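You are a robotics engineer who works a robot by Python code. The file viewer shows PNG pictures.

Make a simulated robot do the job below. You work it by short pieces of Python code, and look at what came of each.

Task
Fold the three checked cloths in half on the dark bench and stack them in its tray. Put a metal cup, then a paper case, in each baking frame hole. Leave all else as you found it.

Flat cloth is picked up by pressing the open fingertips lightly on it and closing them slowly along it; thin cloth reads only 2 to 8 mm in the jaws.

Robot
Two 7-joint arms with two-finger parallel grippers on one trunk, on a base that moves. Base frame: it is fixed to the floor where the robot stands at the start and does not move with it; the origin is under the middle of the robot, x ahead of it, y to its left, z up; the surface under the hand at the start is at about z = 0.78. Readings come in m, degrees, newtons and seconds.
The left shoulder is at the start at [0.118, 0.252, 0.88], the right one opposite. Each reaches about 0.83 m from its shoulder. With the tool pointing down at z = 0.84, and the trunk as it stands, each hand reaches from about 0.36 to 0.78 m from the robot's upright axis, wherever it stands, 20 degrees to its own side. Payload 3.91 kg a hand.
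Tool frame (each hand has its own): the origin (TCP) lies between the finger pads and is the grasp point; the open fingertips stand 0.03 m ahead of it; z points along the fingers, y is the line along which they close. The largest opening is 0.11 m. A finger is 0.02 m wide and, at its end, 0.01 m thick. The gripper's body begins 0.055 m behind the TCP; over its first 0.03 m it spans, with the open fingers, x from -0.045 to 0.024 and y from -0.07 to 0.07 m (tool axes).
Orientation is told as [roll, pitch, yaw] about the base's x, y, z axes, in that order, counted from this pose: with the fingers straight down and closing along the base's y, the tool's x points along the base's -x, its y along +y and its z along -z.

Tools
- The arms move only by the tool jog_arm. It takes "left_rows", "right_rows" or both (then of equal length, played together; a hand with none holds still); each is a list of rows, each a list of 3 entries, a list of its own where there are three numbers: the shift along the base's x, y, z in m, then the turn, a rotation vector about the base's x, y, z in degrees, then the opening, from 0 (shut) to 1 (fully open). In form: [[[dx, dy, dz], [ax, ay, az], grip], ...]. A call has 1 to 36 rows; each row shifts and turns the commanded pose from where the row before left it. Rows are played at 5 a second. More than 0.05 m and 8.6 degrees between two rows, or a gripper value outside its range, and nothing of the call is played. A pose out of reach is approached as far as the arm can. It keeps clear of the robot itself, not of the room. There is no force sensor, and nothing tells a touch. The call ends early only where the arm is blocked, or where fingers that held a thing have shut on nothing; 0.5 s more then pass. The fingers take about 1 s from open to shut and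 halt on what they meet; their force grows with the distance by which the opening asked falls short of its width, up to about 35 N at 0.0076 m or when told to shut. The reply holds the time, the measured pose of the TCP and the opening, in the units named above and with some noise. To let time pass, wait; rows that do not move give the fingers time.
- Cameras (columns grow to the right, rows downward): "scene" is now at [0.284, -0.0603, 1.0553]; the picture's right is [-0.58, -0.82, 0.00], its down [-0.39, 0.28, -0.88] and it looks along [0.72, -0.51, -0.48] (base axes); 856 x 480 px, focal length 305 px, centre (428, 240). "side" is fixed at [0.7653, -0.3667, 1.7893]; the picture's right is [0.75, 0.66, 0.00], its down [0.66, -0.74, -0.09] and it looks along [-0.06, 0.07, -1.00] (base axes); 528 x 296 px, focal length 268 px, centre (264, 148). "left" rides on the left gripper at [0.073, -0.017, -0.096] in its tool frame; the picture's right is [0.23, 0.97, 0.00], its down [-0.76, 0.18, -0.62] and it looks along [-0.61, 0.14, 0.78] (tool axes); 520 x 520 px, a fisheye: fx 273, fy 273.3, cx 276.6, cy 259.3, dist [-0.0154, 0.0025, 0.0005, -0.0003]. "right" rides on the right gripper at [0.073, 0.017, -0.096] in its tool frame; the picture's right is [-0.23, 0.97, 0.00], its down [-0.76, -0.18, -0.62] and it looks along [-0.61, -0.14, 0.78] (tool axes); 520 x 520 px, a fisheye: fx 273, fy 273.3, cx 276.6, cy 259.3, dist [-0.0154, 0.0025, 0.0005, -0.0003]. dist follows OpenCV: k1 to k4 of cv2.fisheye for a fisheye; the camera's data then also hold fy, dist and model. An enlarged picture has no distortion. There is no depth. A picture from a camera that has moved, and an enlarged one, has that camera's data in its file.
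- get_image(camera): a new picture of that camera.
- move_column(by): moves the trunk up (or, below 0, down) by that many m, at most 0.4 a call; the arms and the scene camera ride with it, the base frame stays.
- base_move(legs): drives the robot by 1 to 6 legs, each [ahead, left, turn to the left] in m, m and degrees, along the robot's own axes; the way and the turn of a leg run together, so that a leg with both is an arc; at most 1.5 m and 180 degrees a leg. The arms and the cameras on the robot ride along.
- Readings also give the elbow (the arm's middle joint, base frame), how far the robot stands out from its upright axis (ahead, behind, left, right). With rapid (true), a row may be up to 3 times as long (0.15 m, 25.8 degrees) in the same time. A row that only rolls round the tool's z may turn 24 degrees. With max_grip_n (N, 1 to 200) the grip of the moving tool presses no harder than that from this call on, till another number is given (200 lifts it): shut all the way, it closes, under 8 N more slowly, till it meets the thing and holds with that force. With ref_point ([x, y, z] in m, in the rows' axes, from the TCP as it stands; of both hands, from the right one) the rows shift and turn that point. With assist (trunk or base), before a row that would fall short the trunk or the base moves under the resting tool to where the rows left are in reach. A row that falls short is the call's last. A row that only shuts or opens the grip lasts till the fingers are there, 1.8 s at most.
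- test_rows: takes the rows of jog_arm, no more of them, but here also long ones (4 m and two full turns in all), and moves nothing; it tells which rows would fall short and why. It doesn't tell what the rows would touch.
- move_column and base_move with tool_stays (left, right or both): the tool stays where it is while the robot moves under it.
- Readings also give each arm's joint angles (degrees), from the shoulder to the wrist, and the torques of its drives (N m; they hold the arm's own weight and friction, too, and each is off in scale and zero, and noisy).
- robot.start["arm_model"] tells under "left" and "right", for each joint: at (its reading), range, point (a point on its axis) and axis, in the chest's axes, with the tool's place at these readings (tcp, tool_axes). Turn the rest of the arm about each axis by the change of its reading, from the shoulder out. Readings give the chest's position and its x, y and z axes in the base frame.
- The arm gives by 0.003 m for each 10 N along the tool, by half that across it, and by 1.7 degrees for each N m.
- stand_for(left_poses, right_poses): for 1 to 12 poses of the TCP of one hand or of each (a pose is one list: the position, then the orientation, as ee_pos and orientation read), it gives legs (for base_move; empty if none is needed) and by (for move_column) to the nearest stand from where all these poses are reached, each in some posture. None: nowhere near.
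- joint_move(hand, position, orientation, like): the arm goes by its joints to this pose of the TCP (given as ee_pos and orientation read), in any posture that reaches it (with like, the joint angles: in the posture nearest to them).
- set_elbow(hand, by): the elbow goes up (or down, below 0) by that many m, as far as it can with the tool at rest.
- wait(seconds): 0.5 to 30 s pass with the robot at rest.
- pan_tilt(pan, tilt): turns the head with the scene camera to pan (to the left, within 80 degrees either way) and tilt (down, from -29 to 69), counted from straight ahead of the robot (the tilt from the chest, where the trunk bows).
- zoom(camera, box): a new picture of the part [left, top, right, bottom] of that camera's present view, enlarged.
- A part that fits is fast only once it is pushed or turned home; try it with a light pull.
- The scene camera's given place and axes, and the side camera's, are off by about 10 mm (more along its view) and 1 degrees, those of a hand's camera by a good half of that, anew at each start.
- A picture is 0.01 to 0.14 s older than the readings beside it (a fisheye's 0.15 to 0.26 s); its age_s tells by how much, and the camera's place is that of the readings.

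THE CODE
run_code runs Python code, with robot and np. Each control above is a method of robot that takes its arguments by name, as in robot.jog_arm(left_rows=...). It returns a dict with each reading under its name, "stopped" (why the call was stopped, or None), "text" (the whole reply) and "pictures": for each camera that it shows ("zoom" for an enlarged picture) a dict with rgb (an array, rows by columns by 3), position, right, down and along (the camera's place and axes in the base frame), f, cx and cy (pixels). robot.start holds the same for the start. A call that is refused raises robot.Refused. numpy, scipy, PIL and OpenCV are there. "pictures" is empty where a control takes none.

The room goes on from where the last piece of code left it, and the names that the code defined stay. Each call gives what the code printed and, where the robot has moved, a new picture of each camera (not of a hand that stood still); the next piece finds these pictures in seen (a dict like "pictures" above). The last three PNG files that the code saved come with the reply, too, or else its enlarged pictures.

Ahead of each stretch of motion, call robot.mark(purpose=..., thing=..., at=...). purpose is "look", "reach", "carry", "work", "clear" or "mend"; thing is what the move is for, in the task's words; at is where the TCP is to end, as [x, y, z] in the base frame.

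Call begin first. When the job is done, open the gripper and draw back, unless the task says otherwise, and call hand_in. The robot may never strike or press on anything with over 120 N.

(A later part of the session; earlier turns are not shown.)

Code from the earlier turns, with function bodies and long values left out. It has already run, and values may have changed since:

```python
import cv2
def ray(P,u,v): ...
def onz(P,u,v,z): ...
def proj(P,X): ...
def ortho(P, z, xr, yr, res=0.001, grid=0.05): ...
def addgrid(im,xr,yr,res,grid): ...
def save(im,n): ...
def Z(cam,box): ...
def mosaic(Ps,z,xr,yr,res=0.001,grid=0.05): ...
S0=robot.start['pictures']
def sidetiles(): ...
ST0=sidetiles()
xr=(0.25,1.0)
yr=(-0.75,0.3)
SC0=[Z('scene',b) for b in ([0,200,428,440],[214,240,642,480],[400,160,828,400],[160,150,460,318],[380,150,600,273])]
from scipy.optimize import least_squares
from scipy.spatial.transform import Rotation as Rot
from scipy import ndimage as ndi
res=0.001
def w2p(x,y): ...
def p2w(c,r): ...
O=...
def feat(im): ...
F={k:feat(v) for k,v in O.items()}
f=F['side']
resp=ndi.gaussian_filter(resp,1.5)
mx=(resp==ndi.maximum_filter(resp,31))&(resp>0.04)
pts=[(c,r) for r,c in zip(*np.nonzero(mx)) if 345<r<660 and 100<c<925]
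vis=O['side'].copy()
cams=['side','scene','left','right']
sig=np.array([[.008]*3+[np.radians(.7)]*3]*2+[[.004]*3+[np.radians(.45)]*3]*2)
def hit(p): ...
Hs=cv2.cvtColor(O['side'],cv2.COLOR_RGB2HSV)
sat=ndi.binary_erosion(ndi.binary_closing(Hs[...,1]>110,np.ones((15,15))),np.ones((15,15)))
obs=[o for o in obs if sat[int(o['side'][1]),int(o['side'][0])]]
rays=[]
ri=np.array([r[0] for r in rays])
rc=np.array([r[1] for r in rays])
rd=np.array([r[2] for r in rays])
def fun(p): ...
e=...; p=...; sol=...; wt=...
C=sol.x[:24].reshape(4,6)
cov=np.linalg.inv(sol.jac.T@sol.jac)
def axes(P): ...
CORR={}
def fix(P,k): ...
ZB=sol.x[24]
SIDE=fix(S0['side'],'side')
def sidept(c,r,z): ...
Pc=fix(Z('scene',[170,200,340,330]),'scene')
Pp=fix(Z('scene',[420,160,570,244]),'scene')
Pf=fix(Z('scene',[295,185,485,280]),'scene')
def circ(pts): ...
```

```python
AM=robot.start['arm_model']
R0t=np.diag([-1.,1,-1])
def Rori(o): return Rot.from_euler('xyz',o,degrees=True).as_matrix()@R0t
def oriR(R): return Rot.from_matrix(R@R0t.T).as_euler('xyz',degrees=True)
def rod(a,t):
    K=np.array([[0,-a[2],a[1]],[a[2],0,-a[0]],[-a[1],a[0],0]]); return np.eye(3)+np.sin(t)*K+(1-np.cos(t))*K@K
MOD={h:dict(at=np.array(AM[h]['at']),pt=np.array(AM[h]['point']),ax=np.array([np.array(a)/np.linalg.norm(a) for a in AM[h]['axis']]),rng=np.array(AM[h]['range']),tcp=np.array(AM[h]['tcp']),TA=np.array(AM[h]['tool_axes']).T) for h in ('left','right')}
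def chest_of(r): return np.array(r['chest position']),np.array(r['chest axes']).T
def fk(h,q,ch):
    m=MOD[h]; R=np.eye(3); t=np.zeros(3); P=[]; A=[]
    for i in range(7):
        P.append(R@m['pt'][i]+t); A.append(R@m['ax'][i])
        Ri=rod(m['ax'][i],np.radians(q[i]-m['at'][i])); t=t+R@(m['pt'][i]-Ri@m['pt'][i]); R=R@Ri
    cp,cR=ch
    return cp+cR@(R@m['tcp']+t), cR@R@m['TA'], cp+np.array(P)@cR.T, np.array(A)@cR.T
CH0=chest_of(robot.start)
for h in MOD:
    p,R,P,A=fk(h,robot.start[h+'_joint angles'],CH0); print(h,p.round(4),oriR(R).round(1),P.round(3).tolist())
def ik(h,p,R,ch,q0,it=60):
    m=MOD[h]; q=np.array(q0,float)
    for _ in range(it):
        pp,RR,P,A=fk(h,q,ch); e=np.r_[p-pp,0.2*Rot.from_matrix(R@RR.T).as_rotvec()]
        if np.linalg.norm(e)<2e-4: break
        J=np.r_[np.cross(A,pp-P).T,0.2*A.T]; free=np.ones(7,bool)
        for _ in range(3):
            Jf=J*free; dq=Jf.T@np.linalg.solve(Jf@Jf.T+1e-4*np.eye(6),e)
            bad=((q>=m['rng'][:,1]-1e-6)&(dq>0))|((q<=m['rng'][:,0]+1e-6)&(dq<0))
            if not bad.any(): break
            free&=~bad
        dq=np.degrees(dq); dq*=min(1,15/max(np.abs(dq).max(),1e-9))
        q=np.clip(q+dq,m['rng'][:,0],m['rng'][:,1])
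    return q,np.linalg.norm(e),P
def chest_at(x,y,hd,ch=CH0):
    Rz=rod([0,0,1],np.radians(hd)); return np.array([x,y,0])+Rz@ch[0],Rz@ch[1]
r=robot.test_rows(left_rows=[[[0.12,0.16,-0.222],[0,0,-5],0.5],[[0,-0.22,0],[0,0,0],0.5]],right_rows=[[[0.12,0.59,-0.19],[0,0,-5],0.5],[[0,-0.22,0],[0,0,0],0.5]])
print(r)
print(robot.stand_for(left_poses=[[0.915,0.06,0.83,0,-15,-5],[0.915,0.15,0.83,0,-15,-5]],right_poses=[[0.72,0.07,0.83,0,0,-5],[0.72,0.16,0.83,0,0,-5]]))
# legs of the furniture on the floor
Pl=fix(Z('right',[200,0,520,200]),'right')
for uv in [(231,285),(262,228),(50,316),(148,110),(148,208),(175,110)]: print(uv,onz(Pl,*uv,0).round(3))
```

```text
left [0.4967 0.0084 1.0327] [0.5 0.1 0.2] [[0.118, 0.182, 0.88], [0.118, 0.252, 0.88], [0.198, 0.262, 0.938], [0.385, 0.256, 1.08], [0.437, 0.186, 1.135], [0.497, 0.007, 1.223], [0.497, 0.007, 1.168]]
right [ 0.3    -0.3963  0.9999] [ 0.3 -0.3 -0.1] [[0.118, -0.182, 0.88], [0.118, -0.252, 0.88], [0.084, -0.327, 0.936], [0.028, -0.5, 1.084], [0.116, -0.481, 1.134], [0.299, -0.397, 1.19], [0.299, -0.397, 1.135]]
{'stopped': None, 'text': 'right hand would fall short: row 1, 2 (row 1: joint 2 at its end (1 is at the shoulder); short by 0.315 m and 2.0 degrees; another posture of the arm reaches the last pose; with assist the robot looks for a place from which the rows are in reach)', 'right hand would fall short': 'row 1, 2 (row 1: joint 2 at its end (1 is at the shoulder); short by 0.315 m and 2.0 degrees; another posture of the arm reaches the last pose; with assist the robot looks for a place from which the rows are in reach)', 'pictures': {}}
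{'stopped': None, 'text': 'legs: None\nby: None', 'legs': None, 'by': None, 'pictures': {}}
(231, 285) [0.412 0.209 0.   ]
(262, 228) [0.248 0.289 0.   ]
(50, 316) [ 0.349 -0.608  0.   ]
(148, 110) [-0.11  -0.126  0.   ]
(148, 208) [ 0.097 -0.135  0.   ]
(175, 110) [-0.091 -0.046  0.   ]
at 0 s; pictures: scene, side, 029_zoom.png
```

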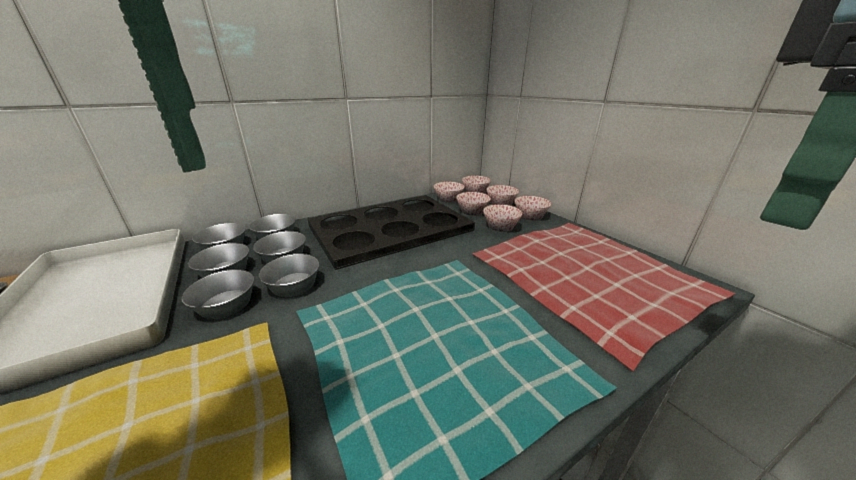

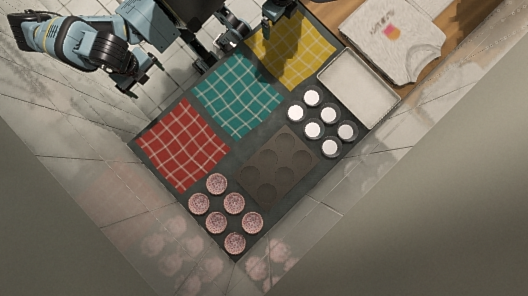

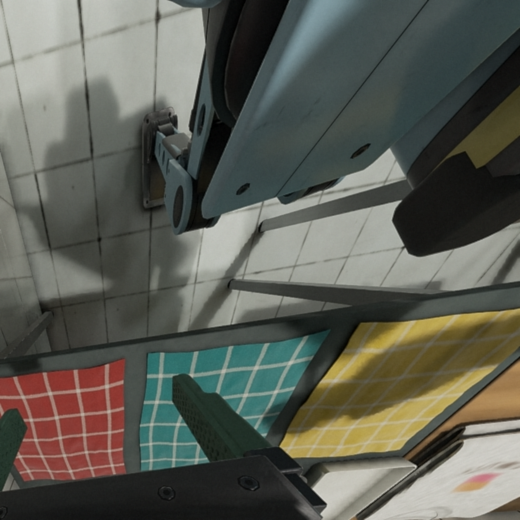

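```python
import time
rng=np.random.default_rng(0)
def arm_swivel_ik(h,p,R,ch,seeds):
    out=[]
    for s in seeds:
        q,e,P=ik(h,np.array(p,float),R,ch,s)
        if e<5e-4: out.append((q,P))
    return out
SEED={'left':[[140,20,-50,60,100,-90,50],[120,40,-50,80,100,-90,30],[150,-10,-70,30,110,-100,80],[100,80,-20,100,120,-90,0]],
      'right':[robot.start['right_joint angles'],[120,40,50,80,-100,-90,-30],[120,40,-50,80,100,-90,30],[150,-10,-70,30,110,-100,80]]}
t=time.time()
for h in ('left','right'):
  for ori in ([0,0,0],[0,-20,0]):
    print(h,ori)
    ys=np.arange(0.4,-0.61,-0.05) if h=='right' else np.arange(0.6,-0.41,-0.05)
    print('     '+' '.join('%4.0f'%(y*100) for y in ys))
    for x in np.arange(0.85,0.24,-0.05):
        row=[]
        for y in ys:
            R=Rori(ori); p=np.array([x,y,0.812]); w=p-0.19*R[:,2]
            if np.linalg.norm(w-np.array([0.118,0.252*(1 if h=='left' else -1),0.88]))>0.645: row.append('   .'); continue
            o=arm_swivel_ik(h,p,R,CH0,SEED[h])
            row.append('%4d'%len(o) if o else '   x')
        print('%.2f '%x+' '.join(row))
print(time.time()-t)
```

```text
left [0, 0, 0]
       60   55   50   45   40   35   30   25   20   15   10    5   -0   -5  -10  -15  -20  -25  -30  -35  -40
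0.85    .    .    .    .    .    .    .    .    .    .    .    .    .    .    .    .    .    .    .    .    .
0.80    .    .    .    .    .    .    .    .    .    .    .    .    .    .    .    .    .    .    .    .    .
0.75    .    .    .    .    .    .    .    x    .    .    .    .    .    .    .    .    .    .    .    .    .
0.70    .    .    x    4    4    4    4    4    4    4    4    4    .    .    .    .    .    .    .    .    .
0.65    .    4    4    4    4    4    4    4    4    4    4    4    4    4    .    .    .    .    .    .    .
0.60    4    4    4    4    4    4    4    4    4    4    4    4    4    4    4    x    .    .    .    .    .
0.55    4    4    4    4    4    4    4    4    4    4    4    4    4    4    4    4    x    .    .    .    .
0.50    4    4    4    4    4    4    4    4    4    4    4    4    4    4    4    4    x    x    .    .    .
0.45    4    4    4    4    4    4    4    4    4    4    4    4    4    4    4    4    4    x    .    .    .
0.40    4    4    4    4    4    4    4    4    4    4    4    4    4    4    4    4    4    x    x    .    .
0.35    4    4    4    4    4    4    4    4    4    4    4    4    4    4    4    4    4    x    x    .    .
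0.30    4    4    4    4    4    x    x    x    x    x    4    4    4    4    4    4    4    x    x    x    .
0.25    4    4    4    4    x    x    x    x    x    x    x    4    4    4    4    4    x    x    x    x    .
left [0, -20, 0]
       60   55   50   45   40   35   30   25   20   15   10    5   -0   -5  -10  -15  -20  -25  -30  -35  -40
0.85    .    .    .    .    .    .    .    .    .    .    .    .    .    .    .    .    .    .    .    .    .
0.80    .    .    .    .    x    4    4    4    4    4    .    .    .    .    .    .    .    .    .    .    .
0.75    .    .    4    4    4    4    4    4    4    4    4    4    4    .    .    .    .    .    .    .    .
0.70    4    4    4    4    4    4    4    4    4    4    4    4    4    4    4    .    .    .    .    .    .
0.65    4    4    4    4    4    4    4    4    4    4    4    4    4    4    4    4    .    .    .    .    .
0.60    4    4    4    4    4    4    4    4    4    4    4    4    4    4    4    4    x    .    .    .    .
0.55    4    4    4    4    4    4    4    4    4    4    4    4    4    4    4    4    4    x    .    .    .
0.50    4    4    4    4    4    4    4    4    4    4    4    4    4    4    4    4    4    x    .    .    .
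0.45    4    4    4    4    4    4    4    4    4    4    4    4    4    4    4    4    4    x    x    .    .
0.40    4    4    4    4    4    4    x    x    x    4    4    4    4    4    4    4    4    x    x    .    .
0.35    4    4    4    4    x    x    x    x    x    x    x    4    4    4    4    4    4    x    x    x    .
0.30    4    4    4    4    x    x    x    x    x    x    x    4    4    4    4    4    x    x    x    x    .
0.25    4    4    4    x    x    x    x    x    x    x    x    x    4    4    4    4    x    x    x    x    .
right [0, 0, 0]
       40   35   30   25   20   15   10    5    0   -5  -10  -15  -20  -25  -30  -35  -40  -45  -50  -55  -60
0.85    .    .    .    .    .    .    .    .    .    .    .    .    .    .    .    .    .    .    .    .    .
0.80    .    .    .    .    .    .    .    .    .    .    .    .    .    .    .    .    .    .    .    .    .
0.75    .    .    .    .    .    .    .    .    .    .    .    .    .    x    .    .    .    .    .    .    .
0.70    .    .    .    .    .    .    .    .    .    2    2    2    2    3    3    4    4    4    x    .    .
0.65    .    .    .    .    .    .    .    3    3    2    2    2    2    3    3    4    4    4    4    4    .
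0.60    .    .    .    .    .    x    3    3    3    2    2    2    3    3    3    3    4    4    4    4    4
0.55    .    .    .    .    x    3    3    3    2    2    2    3    3    3    3    3    3    4    4    4    4
0.50    .    .    .    x    x    2    3    3    2    2    2    3    3    3    3    3    3    4    4    4    4
0.45    .    .    .    x    2    2    2    2    2    2    2    3    3    3    3    3    3    4    4    4    4
0.40    .    .    x    x    2    2    2    2    2    2    3    3    3    3    3    3    3    4    4    4    4
0.35    .    .    x    x    2    2    2    2    2    2    2    3    3    3    3    3    3    4    4    4    4
0.30    .    x    x    x    2    2    2    2    2    2    2    x    x    x    x    x    4    4    4    4    4
0.25    .    x    x    x    x    2    2    2    2    2    x    x    x    x    x    x    x    4    4    4    4
right [0, -20, 0]
       40   35   30   25   20   15   10    5    0   -5  -10  -15  -20  -25  -30  -35  -40  -45  -50  -55  -60
0.85    .    .    .    .    .    .    .    .    .    .    .    .    .    .    .    .    .    .    .    .    .
0.80    .    .    .    .    .    .    .    .    .    .    .    3    3    3    3    3    x    .    .    .    .
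0.75    .    .    .    .    .    .    .    .    3    3    3    3    3    3    4    4    4    4    4    .    .
0.70    .    .    .    .    .    .    3    3    3    2    2    2    2    4    4    4    4    4    4    4    4
0.65    .    .    .    .    .    3    3    3    2    2    2    2    3    3    3    4    4    4    4    4    4
0.60    .    .    .    .    x    3    3    2    2    2    2    3    3    3    3    3    4    4    4    4    4
0.55    .    .    .    x    3    3    3    2    2    2    2    3    3    3    3    3    3    4    4    4    4
0.50    .    .    .    x    3    3    3    2    2    2    2    3    3    3    3    3    3    4    4    4    4
0.45    .    .    x    x    3    3    2    2    2    2    3    3    3    3    3    3    3    4    4    4    4
0.40    .    .    x    x    2    3    2    2    2    2    2    3    x    x    x    3    3    4    4    4    4
0.35    .    x    x    x    2    3    2    2    2    2    x    x    x    x    x    x    x    4    4    4    4
0.30    .    x    x    x    x    2    2    2    2    2    x    x    x    x    x    x    x    4    4    4    4
0.25    .    x    x    x    x    2    2    2    2    x    x    x    x    x    x    x    x    x    4    4    4
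16.212369680404663
at 0 s; pictures: none, as the robot has not moved
```

```python
robot.mark(purpose='look',thing='yellow cloth, tray and the table beside the bench',at=list(robot.start['left_ee_pos']))
r=robot.pan_tilt(pan=30,tilt=45)
print(r['text'])
P1=fix(robot.get_image(camera='scene')['pictures']['scene'],'scene')
save(ortho(P1,ZB,(0.1,1.0),(-0.3,0.7)),'a.png')
save(ortho(fix(S0['left'],'left'),ZB,(0.1,1.0),(-0.3,0.7)),'b.png')
save(ortho(SIDE,ZB,(0.1,1.0),(-0.3,0.7)),'c.png')
```

```text
clock: 1.1
left_ee_pos: [0.4964, 0.0085, 1.0328]
left_orientation: [0.5, 0.1, 0.1]
left_opening: 0.11
left_joint angles: [168.1, 5.8, -79.2, 66.9, 119.9, -115.5, 71.5]
left_joint torques: [16.51, 0.25, 7.11, -2.82, -0.19, 0.15, -0.01]
left_elbow: [0.3849, 0.2559, 1.08]
right_ee_pos: [0.3001, -0.3963, 0.9996]
right_orientation: [0.3, -0.3, -0.2]
right_opening: 0.11
right_joint angles: [73.7, 131.2, 5.9, 116.7, 142.7, -105.2, 24.6]
right_joint torques: [1.53, 7.89, 4.61, -5.18, 0.01, 0.01, -0.05]
right_elbow: [0.028, -0.4999, 1.084]
trunk travel left (down, up): [-0.144, 0.37]
robot x, y, heading: [-0.001, 0.0006, -0.1]
stands out: [0.54, 0.32, 0.33, 0.58]
chest position: [0.103, -0.0001, 0.8931]
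chest axes: [[0.7395, 0.0, -0.6731], [0.0, 1.0, 0.0], [0.6731, 0.0, 0.7395]]
head pan, tilt: [-23.7, 31.5]
cut short: leg 1
at 1 s; pictures: scene, side, a.png, b.png, c.png
```

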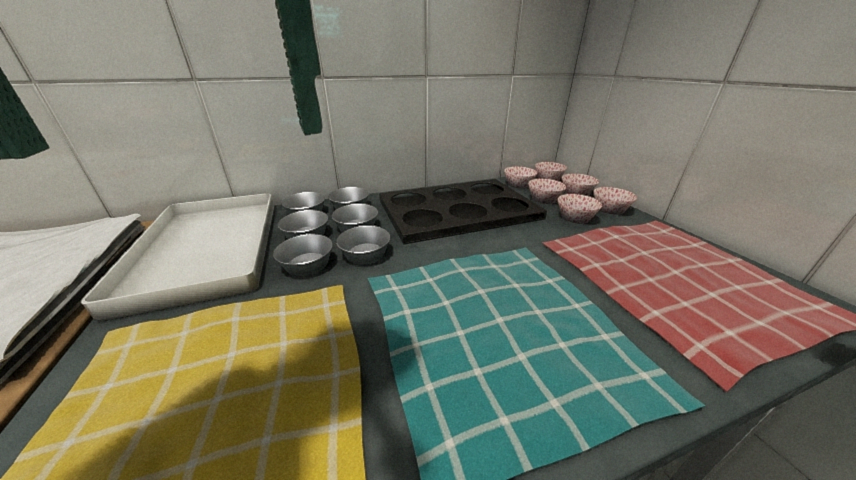

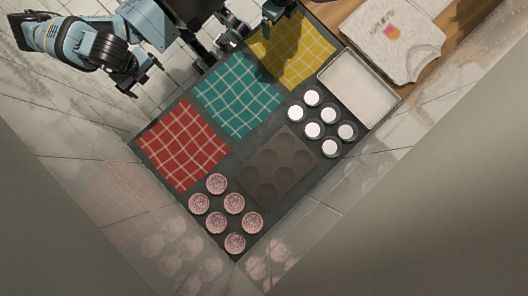

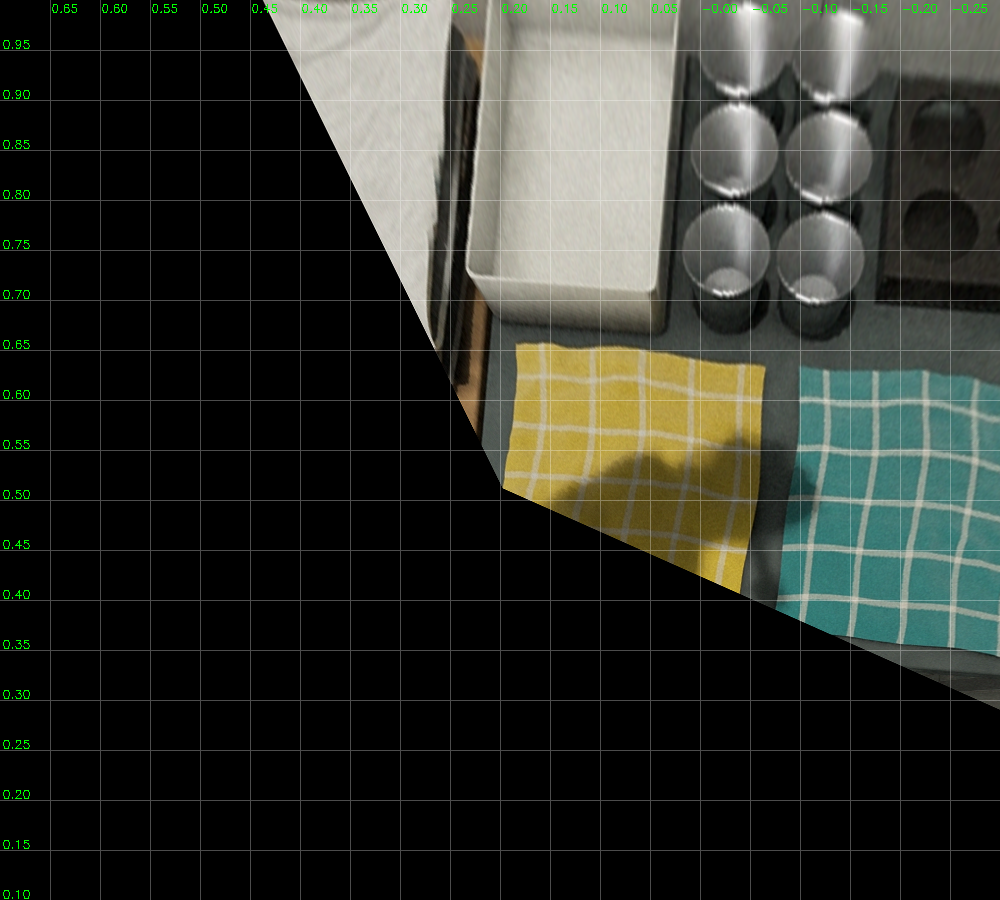

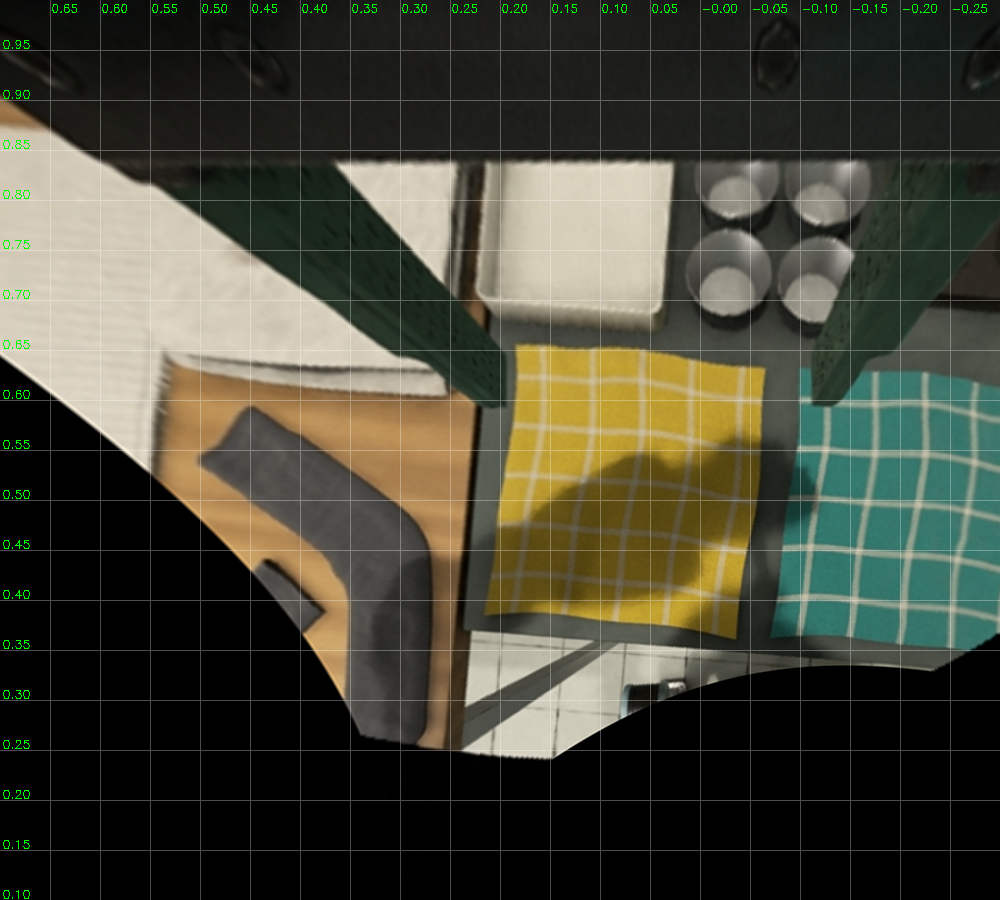

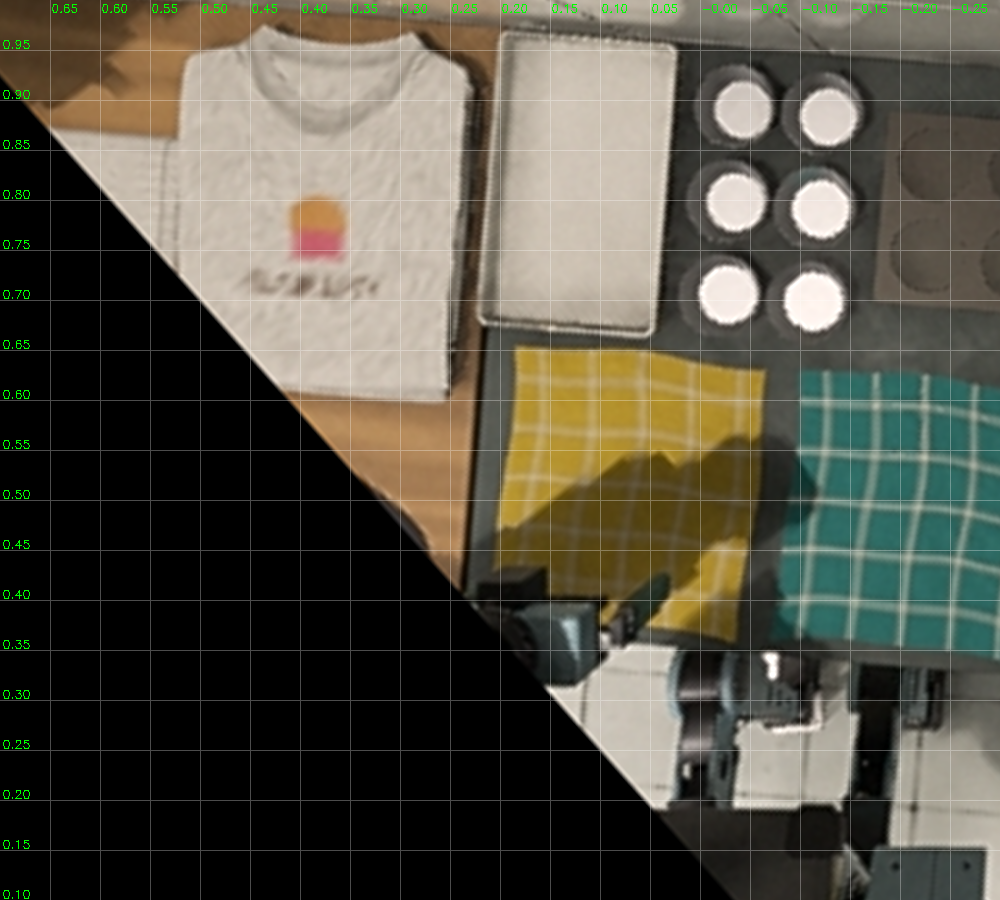

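```python
def show(r,keys=None):
    print('stopped:',r['stopped'])
    for l in r['text'].split('\n'):
        if keys is None or any(k in l for k in keys) : print(l)
robot.mark(purpose='reach',thing='yellow checked cloth',at=[0.61,0.16,0.87])
r=robot.base_move(legs=[[-0.01,0.08,0]]); show(r)
if r['stopped'] is None and 'cut short' not in r['text']:
    r=robot.move_column(by=0.24,tool_stays='left'); show(r)
LAST=r
```

```text
stopped: None
clock: 2.8
left_ee_pos: [0.4867, 0.0884, 1.0329]
left_orientation: [0.5, 0.1, 0.1]
left_opening: 0.11
left_joint angles: [168.1, 5.8, -79.2, 66.9, 119.9, -115.5, 71.5]
left_joint torques: [16.33, 0.84, 6.85, -2.9, -0.11, 0.14, -0.09]
left_elbow: [0.3759, 0.3359, 1.0799]
right_ee_pos: [0.2904, -0.3166, 0.9999]
right_orientation: [0.3, -0.3, -0.1]
right_opening: 0.11
right_joint angles: [73.7, 131.2, 5.9, 116.7, 142.7, -105.2, 24.6]
right_joint torques: [1.44, 7.8, 4.6, -5.23, 0.0, 0.05, -0.04]
right_elbow: [0.0181, -0.4209, 1.0841]
trunk travel left (down, up): [-0.144, 0.37]
robot x, y, heading: [-0.0103, 0.0778, -0.2]
stands out: [0.54, 0.32, 0.33, 0.58]
chest position: [0.0933, 0.0798, 0.893]
chest axes: [[0.7395, 0.0, -0.6731], [-0.0001, 1.0, -0.0002], [0.6731, 0.0002, 0.7395]]
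head pan, tilt: [-23.7, 31.5]
stopped: None
clock: 7.0
left_ee_pos: [0.4865, 0.0886, 1.0315]
left_orientation: [0.5, 0.2, -0.1]
left_opening: 0.11
left_joint angles: [135.7, 12.3, -95.7, 87.2, 107.3, -89.6, 73.8]
left_joint torques: [19.67, -1.15, 9.12, -2.04, -0.09, 0.04, -0.02]
left_elbow: [0.3739, 0.3738, 1.218]
right_ee_pos: [0.2905, -0.3164, 1.2388]
right_orientation: [0.3, -0.2, -0.2]
right_opening: 0.11
right_joint angles: [45.7, 126.8, 16.4, 111.0, 138.0, -105.1, 27.7]
right_joint torques: [4.76, 9.9, 5.47, -4.93, 0.1, -0.03, -0.13]
right_elbow: [0.0229, -0.434, 1.326]
trunk travel left (down, up): [-0.384, 0.13]
robot x, y, heading: [-0.0103, 0.0781, -0.2]
stands out: [0.54, 0.3, 0.36, 0.59]
chest position: [0.0397, 0.0801, 1.1301]
chest axes: [[0.8815, 0.0001, -0.4723], [-0.0001, 1.0, 0.0], [0.4723, 0.0, 0.8815]]
head pan, tilt: [-23.7, 31.5]
at 7 s; pictures: scene, right, left, side
```

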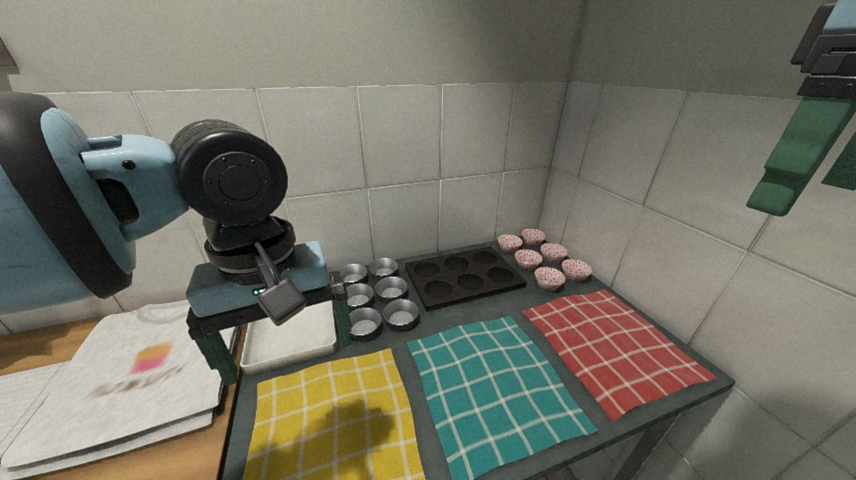

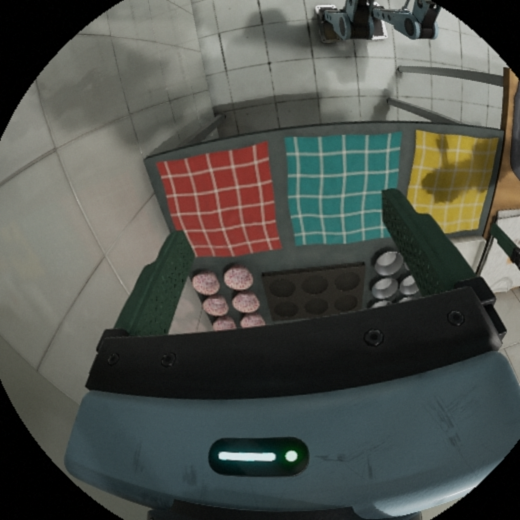

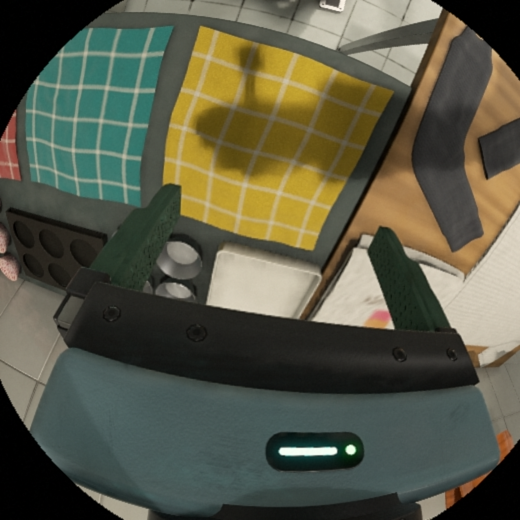

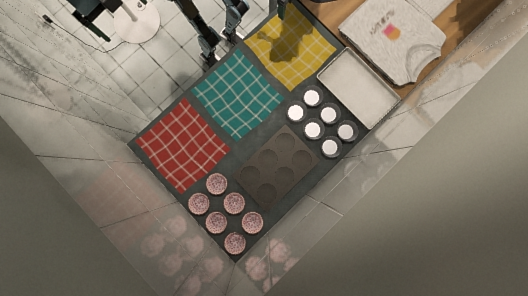

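```python
def tool(r,h): return np.array(r[h+'_ee_pos']),Rori(r[h+'_orientation'])
P=fix(Z('scene',[100,110,400,400]),'scene'); im=P['rgb'].copy()
p,R=tool(LAST,'left')
for t,c in [([0,0,0],(255,0,0)),([0,.055,.03],(255,0,0)),([0,-.055,.03],(255,0,0)),([.024,.07,-.055],(0,255,0)),([.024,-.07,-.055],(0,255,0)),([.024,.09,-.1],(255,255,0)),([.024,-.09,-.1],(255,255,0)),([.073,-.017,-.096],(255,0,255)),([0,0,-.19],(0,255,255))]:
    u=proj(P,p+R@t); cv2.circle(im,(int(u[0]),int(u[1])),3,c,-1)
save(im,'a.png')
Pr=fix(Z('right',[280,0,520,150]),'right'); save(Pr['rgb'],'b.png')
Ps=fix(Z('side',[130,0,330,112]),'side'); save(Ps['rgb'],'c.png')
```

```text
at 7 s; pictures: a.png, b.png, c.png
```

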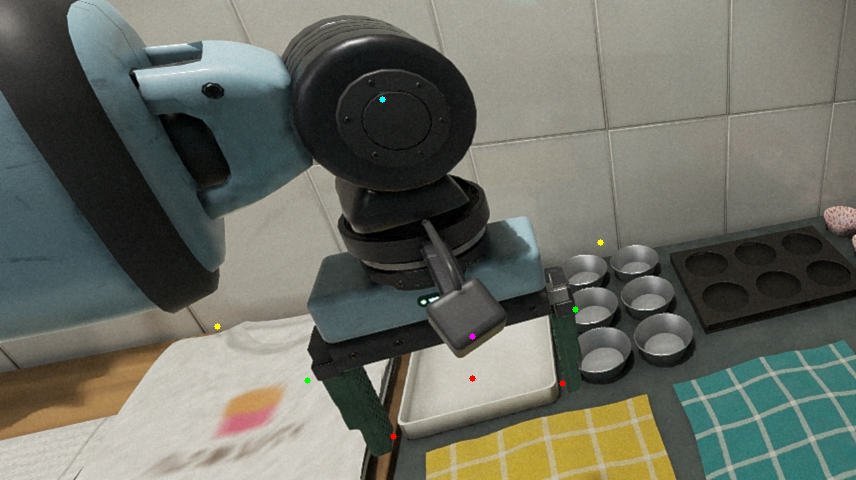

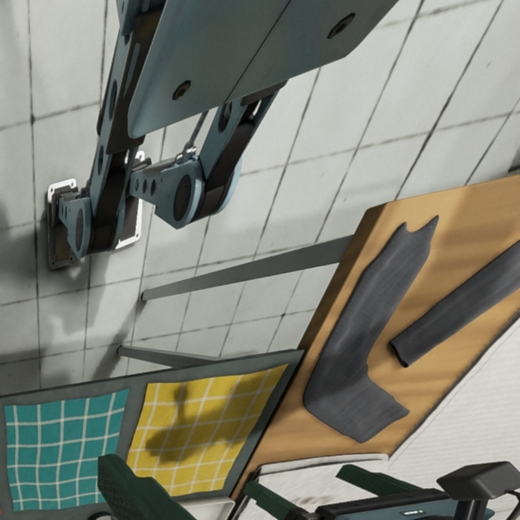

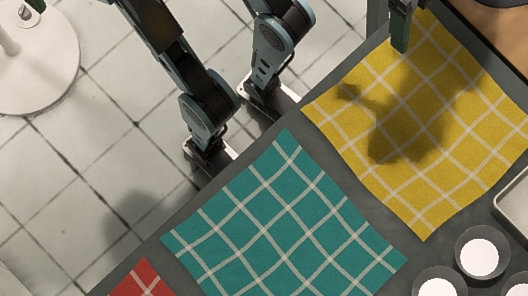

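```python
def tri(obs):
    A=np.zeros((3,3)); b=np.zeros(3)
    for P,u,v in obs:
        d=ray(P,u,v); M=np.eye(3)-np.outer(d,d); A+=M; b+=M@P['position']
    return np.linalg.solve(A,b)
print('left knee cap (right side)',tri([(Pr,182,200),(Ps,275,38)]).round(3))
print('right knee cap',tri([(Pr,78,230),(Ps,198,128)]).round(3))
print('table corner',onz(Pr,385,206,0.78).round(3),'bench corner',onz(Pr,305,349,0.78).round(3),'fan',onz(Ps,12,50,0.03).round(3),onz(Ps,80,60,0.0).round(3))
print('legs',onz(Pr,143,296,0).round(3),onz(Pr,121,350,0).round(3))
cp,cR=chest_of(LAST); b=LAST['robot x, y, heading']; Rz=rod([0,0,1],-np.radians(b[2]))
CH1=(Rz@(cp-np.array([b[0],b[1],0])),Rz@cR); print(CH1)
def swivel_set(h,p,R,ch,n=24):
    # all postures round the shoulder-wrist line (J2<90 branch)
    out=[]; sg=1 if h=='left' else -1
    for s in ([60,30,-40,80,60,-70,30],[100,30,-60,70,90,-80,50],[30,20,-20,90,20,-90,10],[80,60,-40,90,90,-80,20],[130,20,-80,70,110,-80,70]):
        q,e,P=ik(h,p,R,ch,s)
        if e<5e-4: out.append((q,P))
    return out
def ik_el(h,p,R,ch,q0,sw,it=40):
    # IK with the swivel angle sw (0 = elbow straight down, + = outward)
    m=MOD[h]; sg=1 if h=='left' else -1
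    def f(q):
        pp,RR,P,A=fk(h,q,ch)
        return np.r_[pp-p,0.2*Rot.from_matrix(RR@R.T).as_rotvec(),0.02*np.radians(swv(h,P)-sw)]
    s=least_squares(f,np.clip(q0,m['rng'][:,0]+.1,m['rng'][:,1]-.1),bounds=(m['rng'][:,0],m['rng'][:,1]),x_scale=50,max_nfev=it)
    return s.x,np.linalg.norm(s.fun[:6]),fk(h,s.x,ch)[2]
def swv(h,P):
    sg=1 if h=='left' else -1
    a=P[5]-P[1]; a/=np.linalg.norm(a); dn=np.array([0,0,-1.]); dn=dn-a*(dn@a); dn/=np.linalg.norm(dn); o=sg*np.cross(a,dn)
    e=P[3]-P[1]; return np.degrees(np.arctan2(e@o,e@dn))
for st in [(0.09,0.05,0),(0.09,0.05,-10),(0.12,0.03,-5)]:
    ch=chest_at(*st,ch=CH1); print('stand',st)
    for h,pts in (('left',[(0.62,0.17),(0.595,-0.05)]),('right',[(0.42,0.19),(0.396,-0.03)])):
        for xy in pts:
            for sw in (45,75):
                q,e,P=ik_el(h,np.array([*xy,0.812]),Rori([0,-15,-5.5]),ch,[70,30,-50,80,70,-70,30],sw)
                print(h,xy,sw,q.round(0),'err %.4f'%e,'elbow',P[3].round(3),'sw %.0f'%swv(h,P))
```

```text
left knee cap (right side) [0.085 0.158 0.435]
right knee cap [ 0.07  -0.068  0.384]
table corner [0.206 0.262 0.78 ] bench corner [0.37  0.241 0.78 ] fan [-0.61  -0.168  0.03 ] [-0.479 -0.065  0.   ]
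legs [0.244 0.285 0.   ] [0.409 0.215 0.   ]
(array([0.04999271, 0.00217452, 1.1301    ]), array([[ 0.88149428, -0.00359065,  0.47229712],
       [ 0.00317701,  0.99999356,  0.00164863],
       [-0.4723    ,  0.        ,  0.8815    ]]))
stand (0.09, 0.05, 0)
left (0.62, 0.17) 45 [  71.   21.  -49.  102.   36. -102.   46.] err 0.0000 elbow [0.386 0.402 0.898] sw 45
left (0.62, 0.17) 75 [ 93.  31. -79. 102.  55. -85.  63.] err 0.0000 elbow [0.431 0.45  0.996] sw 75
left (0.595, -0.05) 45 [ 81.  -8. -65.  77.  32. -99.  62.] err 0.0000 elbow [0.424 0.231 0.934] sw 45
left (0.595, -0.05) 75 [ 98.  -4. -88.  77.  55. -85.  76.] err 0.0000 elbow [0.468 0.253 1.01 ] sw 75
right (0.42, 0.19) 45 [  74.  -12.  -80.   98.   31. -114.   97.] err 0.0000 elbow [ 0.391 -0.099  0.903] sw 45
right (0.42, 0.19) 75 [ 96. -12. -96.  98.  55. -98. 115.] err 0.0000 elbow [ 0.454 -0.103  0.998] sw 75
right (0.396, -0.03) 45 [  72.   26.  -79.  138.   37. -115.  100.] err 0.0007 elbow [ 0.378 -0.317  0.898] sw 55
right (0.396, -0.03) 75 [  92.   26.  -96.  138.   47. -102.  115.] err 0.0000 elbow [ 0.436 -0.32   0.979] sw 75
stand (0.09, 0.05, -10)
left (0.62, 0.17) 45 [  61.   31.  -38.  112.   35. -105.   49.] err 0.0000 elbow [0.404 0.41  0.885] sw 45
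left (0.62, 0.17) 75 [ 86.  45. -72. 112.  53. -87.  68.] err 0.0000 elbow [0.455 0.461 0.991] sw 75
left (0.595, -0.05) 45 [  78.    4.  -61.   90.   32. -104.   67.] err 0.0000 elbow [0.458 0.239 0.915] sw 45
left (0.595, -0.05) 75 [ 97.  10. -85.  90.  54. -89.  83.] err 0.0000 elbow [0.511 0.261 1.003] sw 75
right (0.42, 0.19) 45 [  74.  -21.  -83.   90.   31. -110.   91.] err 0.0000 elbow [ 0.354 -0.102  0.913] sw 45
right (0.42, 0.19) 75 [ 96. -21. -98.  90.  55. -95. 107.] err 0.0000 elbow [ 0.411 -0.111  1.002] sw 75
right (0.396, -0.03) 45 [  71.   17.  -78.  131.   35. -115.   89.] err 0.0004 elbow [ 0.327 -0.313  0.885] sw 50
right (0.396, -0.03) 75 [  94.   18.  -96.  131.   49. -100.  107.] err 0.0000 elbow [ 0.392 -0.33   0.982] sw 75
stand (0.12, 0.03, -5)
left (0.62, 0.17) 45 [  61.   29.  -42.  115.   36. -106.   49.] err 0.0000 elbow [0.403 0.408 0.882] sw 45
left (0.62, 0.17) 75 [ 87.  42. -75. 115.  53. -88.  67.] err 0.0000 elbow [0.455 0.461 0.99 ] sw 75
left (0.595, -0.05) 45 [  77.    2.  -64.   93.   32. -105.   68.] err 0.0000 elbow [0.465 0.24  0.909] sw 45
left (0.595, -0.05) 75 [ 97.   7. -87.  93.  54. -90.  85.] err 0.0000 elbow [0.52  0.262 1.001] sw 75
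right (0.42, 0.19) 45 [  73.  -20.  -85.   93.   31. -113.   98.] err 0.0000 elbow [ 0.394 -0.101  0.909] sw 45
right (0.42, 0.19) 75 [ 96. -21. -99.  93.  55. -98. 115.] err 0.0000 elbow [ 0.454 -0.103  1.001] sw 75
right (0.396, -0.03) 45 [  76.   17.  -87.  136.   38. -115.  105.] err 0.0008 elbow [ 0.405 -0.315  0.905] sw 57
right (0.396, -0.03) 75 [  94.   16. -100.  136.   49. -103.  119.] err 0.0000 elbow [ 0.456 -0.314  0.98 ] sw 75
at 7 s; pictures: none, as the robot has not moved
```

```python
CH1=(np.array([0.05,0.001,1.1301]),chest_of(LAST)[1])
def wall_gap(P3,rad=0.078): return P3[1]-rad-(-0.638-0.076*(P3[0]-0.303))
def clothmask(im,name):
    H=cv2.cvtColor(im,cv2.COLOR_RGB2HSV).astype(int); h,s,v=H[...,0],H[...,1],H[...,2]
    m={'y':(h>19)&(h<32)&(s>140)&(v>45),'t':(h>78)&(h<95)&(s>90)&(v>35),'r':((h<7)|(h>174))&(s>120)&(v>50)}[name]
    m=ndi.binary_closing(np.pad(m,20),np.ones((13,13)))[20:-20,20:-20]; l,n=ndi.label(m)
    return ndi.binary_fill_holes(l==1+np.argmax(ndi.sum(m,l,range(1,n+1))))
def corners(m,xr,yr,res=0.001,ang=-5.5):
    r,c=np.nonzero(m); X=np.c_[xr[1]-r*res,yr[1]-c*res]; a=np.radians(ang); u=np.array([np.cos(a),np.sin(a)]); w=np.array([-u[1],u[0]])
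    return {k:X[np.argmax(X@(s*u+t*w))].round(4) for k,s,t in (('FL',1,1),('FR',1,-1),('NR',-1,-1),('NL',-1,1))}
ST1=sidetiles()+[Z('side',[230,0,362,74])]
xr2=(0.28,0.70); yr2=(-0.7,0.3)
im=mosaic([fix(P,'side') for P in ST1],ZB,xr2,yr2,grid=0)
CC={n:corners(clothmask(im,n),xr2,yr2) for n in 'ytr'}; print(CC)
im2=ortho(fix(seen['left'],'left'),ZB,xr2,yr2,grid=0); print(corners(clothmask(im2,'y'),xr2,yr2))
im3=ortho(fix(seen['right'],'right'),ZB,xr2,yr2,grid=0); print({n:corners(clothmask(im3,n),xr2,yr2) for n in 'ytr'})
save(addgrid(im,xr2,yr2,.001,.05),'a.png')
ch=chest_at(0.08,0.077,0,ch=CH1)
qT,e,P=ik_el('right',np.array([0.42,0.18,0.89]),Rori([0,-15,-5.5]),ch,[96,-12,-96,98,55,-98,115],70); print(qT.round(1),e,P[3])
q0=np.array(LAST['right_joint angles'])
for s in np.linspace(0,1,11):
    p,R,P,A=fk('right',q0+(qT-q0)*s,ch); print(round(s,1),p.round(3),oriR(R).round(0),P[3].round(3),'gap %.3f %.3f'%(wall_gap(P[3]),wall_gap(p,0.07)))
print(robot.test_rows(right_rows=[[[0.04,0.5,-0.35],[0,-15,-5],0.45]])['text'])
```

```text
{'y': {'FL': array([0.656, 0.182]), 'FR': array([ 0.63 , -0.065]), 'NR': array([ 0.363, -0.035]), 'NL': array([0.388, 0.205])}, 't': {'FL': array([ 0.632, -0.101]), 'FR': array([ 0.609, -0.346]), 'NR': array([ 0.34 , -0.317]), 'NL': array([ 0.364, -0.07 ])}, 'r': {'FL': array([ 0.61 , -0.384]), 'FR': array([ 0.585, -0.63 ]), 'NR': array([ 0.316, -0.6  ]), 'NL': array([ 0.341, -0.354])}}
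{'FL': array([0.652, 0.18 ]), 'FR': array([ 0.627, -0.032]), 'NR': array([ 0.363, -0.035]), 'NL': array([0.388, 0.215])}
{'y': {'FL': array([0.65 , 0.152]), 'FR': array([ 0.569, -0.028]), 'NR': array([ 0.366, -0.03 ]), 'NL': array([0.392, 0.214])}, 't': {'FL': array([ 0.631, -0.1  ]), 'FR': array([ 0.607, -0.344]), 'NR': array([ 0.342, -0.316]), 'NL': array([ 0.364, -0.071])}, 'r': {'FL': array([ 0.607, -0.385]), 'FR': array([ 0.585, -0.599]), 'NR': array([ 0.319, -0.598]), 'NL': array([ 0.342, -0.355])}}
[  98.5   -6.7  -84.7  108.    59.3 -109.4  113.4] 2.469308941330053e-13 [ 0.45658038 -0.10565972  1.01320179]
0.0 [ 0.38  -0.318  1.239] [ 0. -0. -0.] [ 0.113 -0.435  1.326] gap 0.110 0.256
0.1 [ 0.396 -0.366  1.182] [  8.   2. -11.] [ 0.123 -0.478  1.257] gap 0.068 0.209
0.2 [ 0.419 -0.382  1.111] [ 12.   7. -19.] [ 0.148 -0.502  1.185] gap 0.046 0.195
0.3 [ 0.447 -0.364  1.039] [ 15.  13. -23.] [ 0.186 -0.506  1.115] gap 0.045 0.215
0.4 [ 0.477 -0.316  0.976] [ 14.  18. -25.] [ 0.236 -0.489  1.054] gap 0.065 0.265
0.5 [ 0.501 -0.243  0.928] [ 12.  21. -25.] [ 0.291 -0.454  1.008] gap 0.105 0.340
0.6 [ 0.514 -0.155  0.897] [  8.  20. -23.] [ 0.346 -0.402  0.978] gap 0.161 0.429
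0.7 [ 0.513 -0.062  0.883] [  5.  16. -20.] [ 0.395 -0.337  0.966] gap 0.230 0.522
0.8 [0.496 0.029 0.88 ] [  2.   9. -15.] [ 0.432 -0.262  0.97 ] gap 0.307 0.612
0.9 [0.464 0.111 0.884] [ -0.  -2. -11.] [ 0.454 -0.184  0.987] gap 0.388 0.691
1.0 [0.42 0.18 0.89] [  0. -15.  -6.] [ 0.457 -0.106  1.013] gap 0.466 0.757
right hand would fall short: row 1 (row 1: the arm would meet the robot's body; short by 0.356 m and 10.0 degrees; another posture of the arm reaches the last pose; with assist the robot looks for a place from which the rows are in reach)
at 7 s; pictures: scene, side, a.png
```

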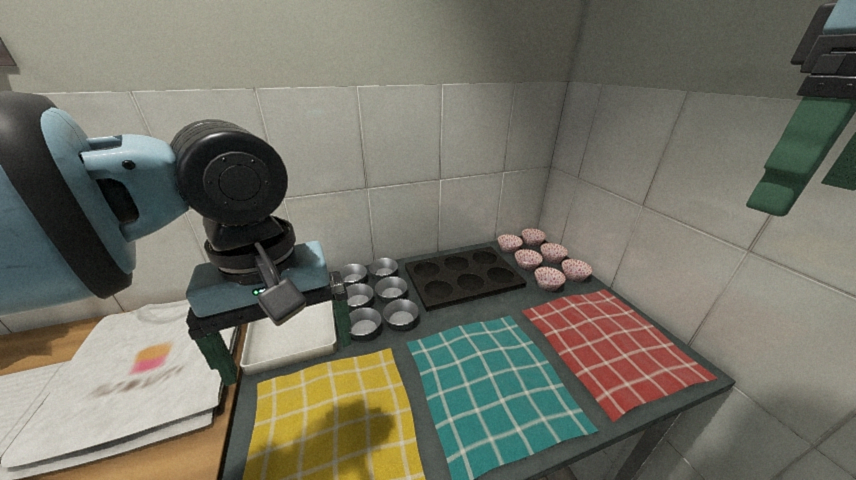

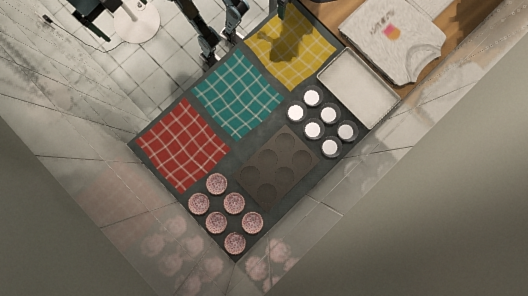

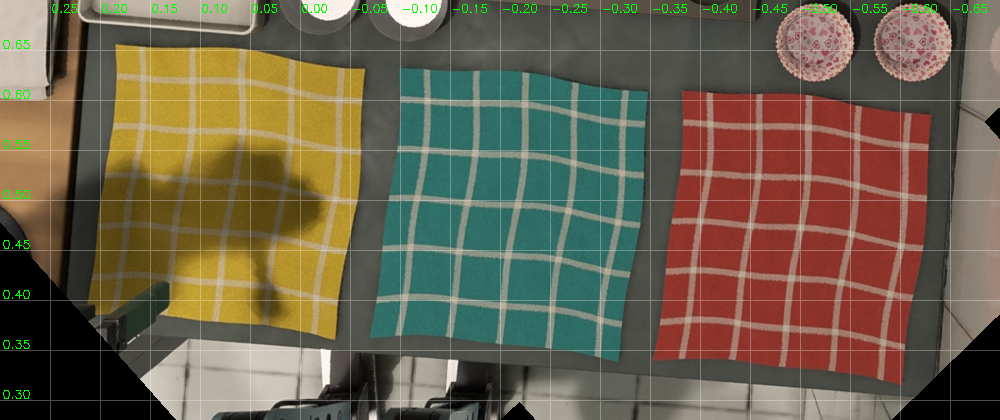

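```python
from scipy.spatial.transform import Slerp
from scipy.interpolate import PchipInterpolator
CMD={}; GR={'left':1.0,'right':1.0}
def sync(r,hands=('left','right')):
    global LAST
    LAST=r
    for h in hands: CMD[h]=tool(r,h)
def brief(r):
    extra=[l for l in r['text'].split('\n') if not any(l.startswith(k) for k in ('clock','left_','right_','trunk','robot x','stands','chest','head'))]
    print('t',r['clock'],'stopped',r['stopped'],extra)
    for h in ('left','right'):
        print(' ',h,np.round(r[h+'_ee_pos'],4),r[h+'_orientation'],'open',r[h+'_opening'],'elbow',np.round(r[h+'_elbow'],3),'gap %.3f'%wall_gap(r[h+'_elbow']) if h=='right' else '','q',np.round(r[h+'_joint angles']).astype(int).tolist())
def plan(wps,step=0.035,astep=6.0,n=None,ease=True):
    # wps: {hand:[(pos,ori or None,opening_m or None),...]}, all lists of equal length; smooth path through them
    D={}; 
    for h,L in wps.items():
        ps=[CMD[h][0]]; Rs=[CMD[h][1]]; gs=[GR[h]]
        for p,o,g in L:
            ps.append(np.array(p,float) if p is not None else ps[-1]); Rs.append((o if np.ndim(o)==2 else Rori(o)) if o is not None else Rs[-1]); gs.append(g/0.11 if g is not None else gs[-1])
        D[h]=(np.array(ps),Rot.from_matrix(np.array(Rs)),np.array(gs))
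    seg=np.max([np.maximum(np.linalg.norm(np.diff(d[0],axis=0),axis=1)/step,np.degrees((d[1][1:]*d[1][:-1].inv()).magnitude())/astep) for d in D.values()],0)+1e-3
    T=np.r_[0,np.cumsum(seg)]
    N=n or max(1,int(np.ceil(T[-1]*(1.25 if ease else 1))))
    while True:
        s=np.arange(N+1)/N
        if ease and N>2:
            v=np.minimum(np.minimum((np.arange(N)+0.7)/2,(N-np.arange(N)-0.3)/2.5),1); s=np.r_[0,np.cumsum(v)]/v.sum()
        t=np.clip(s*T[-1],0,T[-1]); rows={}; ok=True
        for h,(ps,Rs,gs) in D.items():
            P=PchipInterpolator(T,ps)(t) if len(T)>2 else np.stack([np.interp(t,T,ps[:,i]) for i in range(3)],1)
            Q=Slerp(T,Rs)(t); G=np.interp(t,T,gs)
            dP=np.diff(P,axis=0); dR=np.degrees((Q[1:]*Q[:-1].inv()).as_rotvec())
            ok&=np.linalg.norm(dP,axis=1).max()<0.049 and np.linalg.norm(dR,axis=1).max()<8.4
            rows[h+'_rows']=[[dP[i].tolist(),dR[i].tolist(),float(np.clip(G[i+1],0,1))] for i in range(N)]
        if ok: break
        N+=1
    return rows,{h:(d[0][-1],d[1][-1].as_matrix(),d[2][-1]) for h,d in D.items()}
def go(left=None,right=None,test=False,quiet=False,kw={},**k):
    global LAST
    wps={h:w for h,w in (('left',left),('right',right)) if w is not None}
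    rows,end=plan(wps,**k)
    if test:
        t=robot.test_rows(**rows)['text']; print('test',len(list(rows.values())[0]),'rows:',t); return t
    r=robot.jog_arm(**rows,**kw); LAST=r
    for h,(p,R,g) in end.items():
        GR[h]=g
        if r['stopped'] or np.linalg.norm(np.array(r[h+'_ee_pos'])-p)>0.01: CMD[h]=tool(r,h); print('!! off target',h,(np.array(r[h+'_ee_pos'])-p).round(4))
        else: CMD[h]=(p,R)
    if not quiet: brief(r)
    return r
def base_to(x,y,hd,**kw):
    b=LAST['robot x, y, heading']; a=np.radians(b[2]); d=np.array([x-b[0],y-b[1]]); dh=np.radians(hd-b[2]); a+=dh/2
    k=1 if abs(dh)<1e-6 else (dh/2)/np.sin(dh/2)
    leg=[float(k*(d[0]*np.cos(a)+d[1]*np.sin(a))),float(k*(-d[0]*np.sin(a)+d[1]*np.cos(a))),float(np.degrees(dh))]
    r=robot.base_move(legs=[leg],**kw); sync(r); print('base',r['robot x, y, heading'],'chest',r['chest position']); brief(r); return r
sync(LAST)
OF=[0,-15,-6.3]; ON=[0,-10,-6.3]
robot.mark(purpose='reach',thing='yellow checked cloth, left edge',at=[0.62,0.16,0.87])
base_to(0.08,0.077,0)
go(left=[([0.618,0.16,0.87],OF,0.045)])
```

```text
base [0.0212, 0.0774, 0.2] chest [0.0675, 0.0795, 1.1299]
t 10.4 stopped stopped in leg 1: the robot was blocked (the scanner: something stands in the base's way); the commanded pose is now the measured one ["stopped in leg 1: the robot was blocked (the scanner: something stands in the base's way); the commanded pose is now the measured one"]
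  left [0.514  0.0889 1.0327] [0.5, 0.1, 0.1] open 0.11 elbow [0.401 0.374 1.218]  q [136, 12, -96, 87, 107, -90, 74]
  right [ 0.3184 -0.3164  1.2397] [0.3, -0.3, -0.1] open 0.11 elbow [ 0.051 -0.434  1.326] gap 0.107 q [46, 127, 16, 111, 138, -105, 28]
t 12.5 stopped None ["left joints allow a turn about the tool's z of: [230.0, -110.0]"]
  left [0.6176 0.1604 0.8698] [0.0, -15.1, -6.3] open 0.0447 elbow [0.407 0.417 1.13 ]  q [121, 20, -106, 84, 81, -67, 61]
  right [ 0.3184 -0.3165  1.2398] [0.3, -0.3, -0.1] open 0.11 elbow [ 0.051 -0.434  1.326] gap 0.107 q [46, 127, 16, 111, 138, -105, 28]
at 12 s; pictures: scene, right, left, side
```

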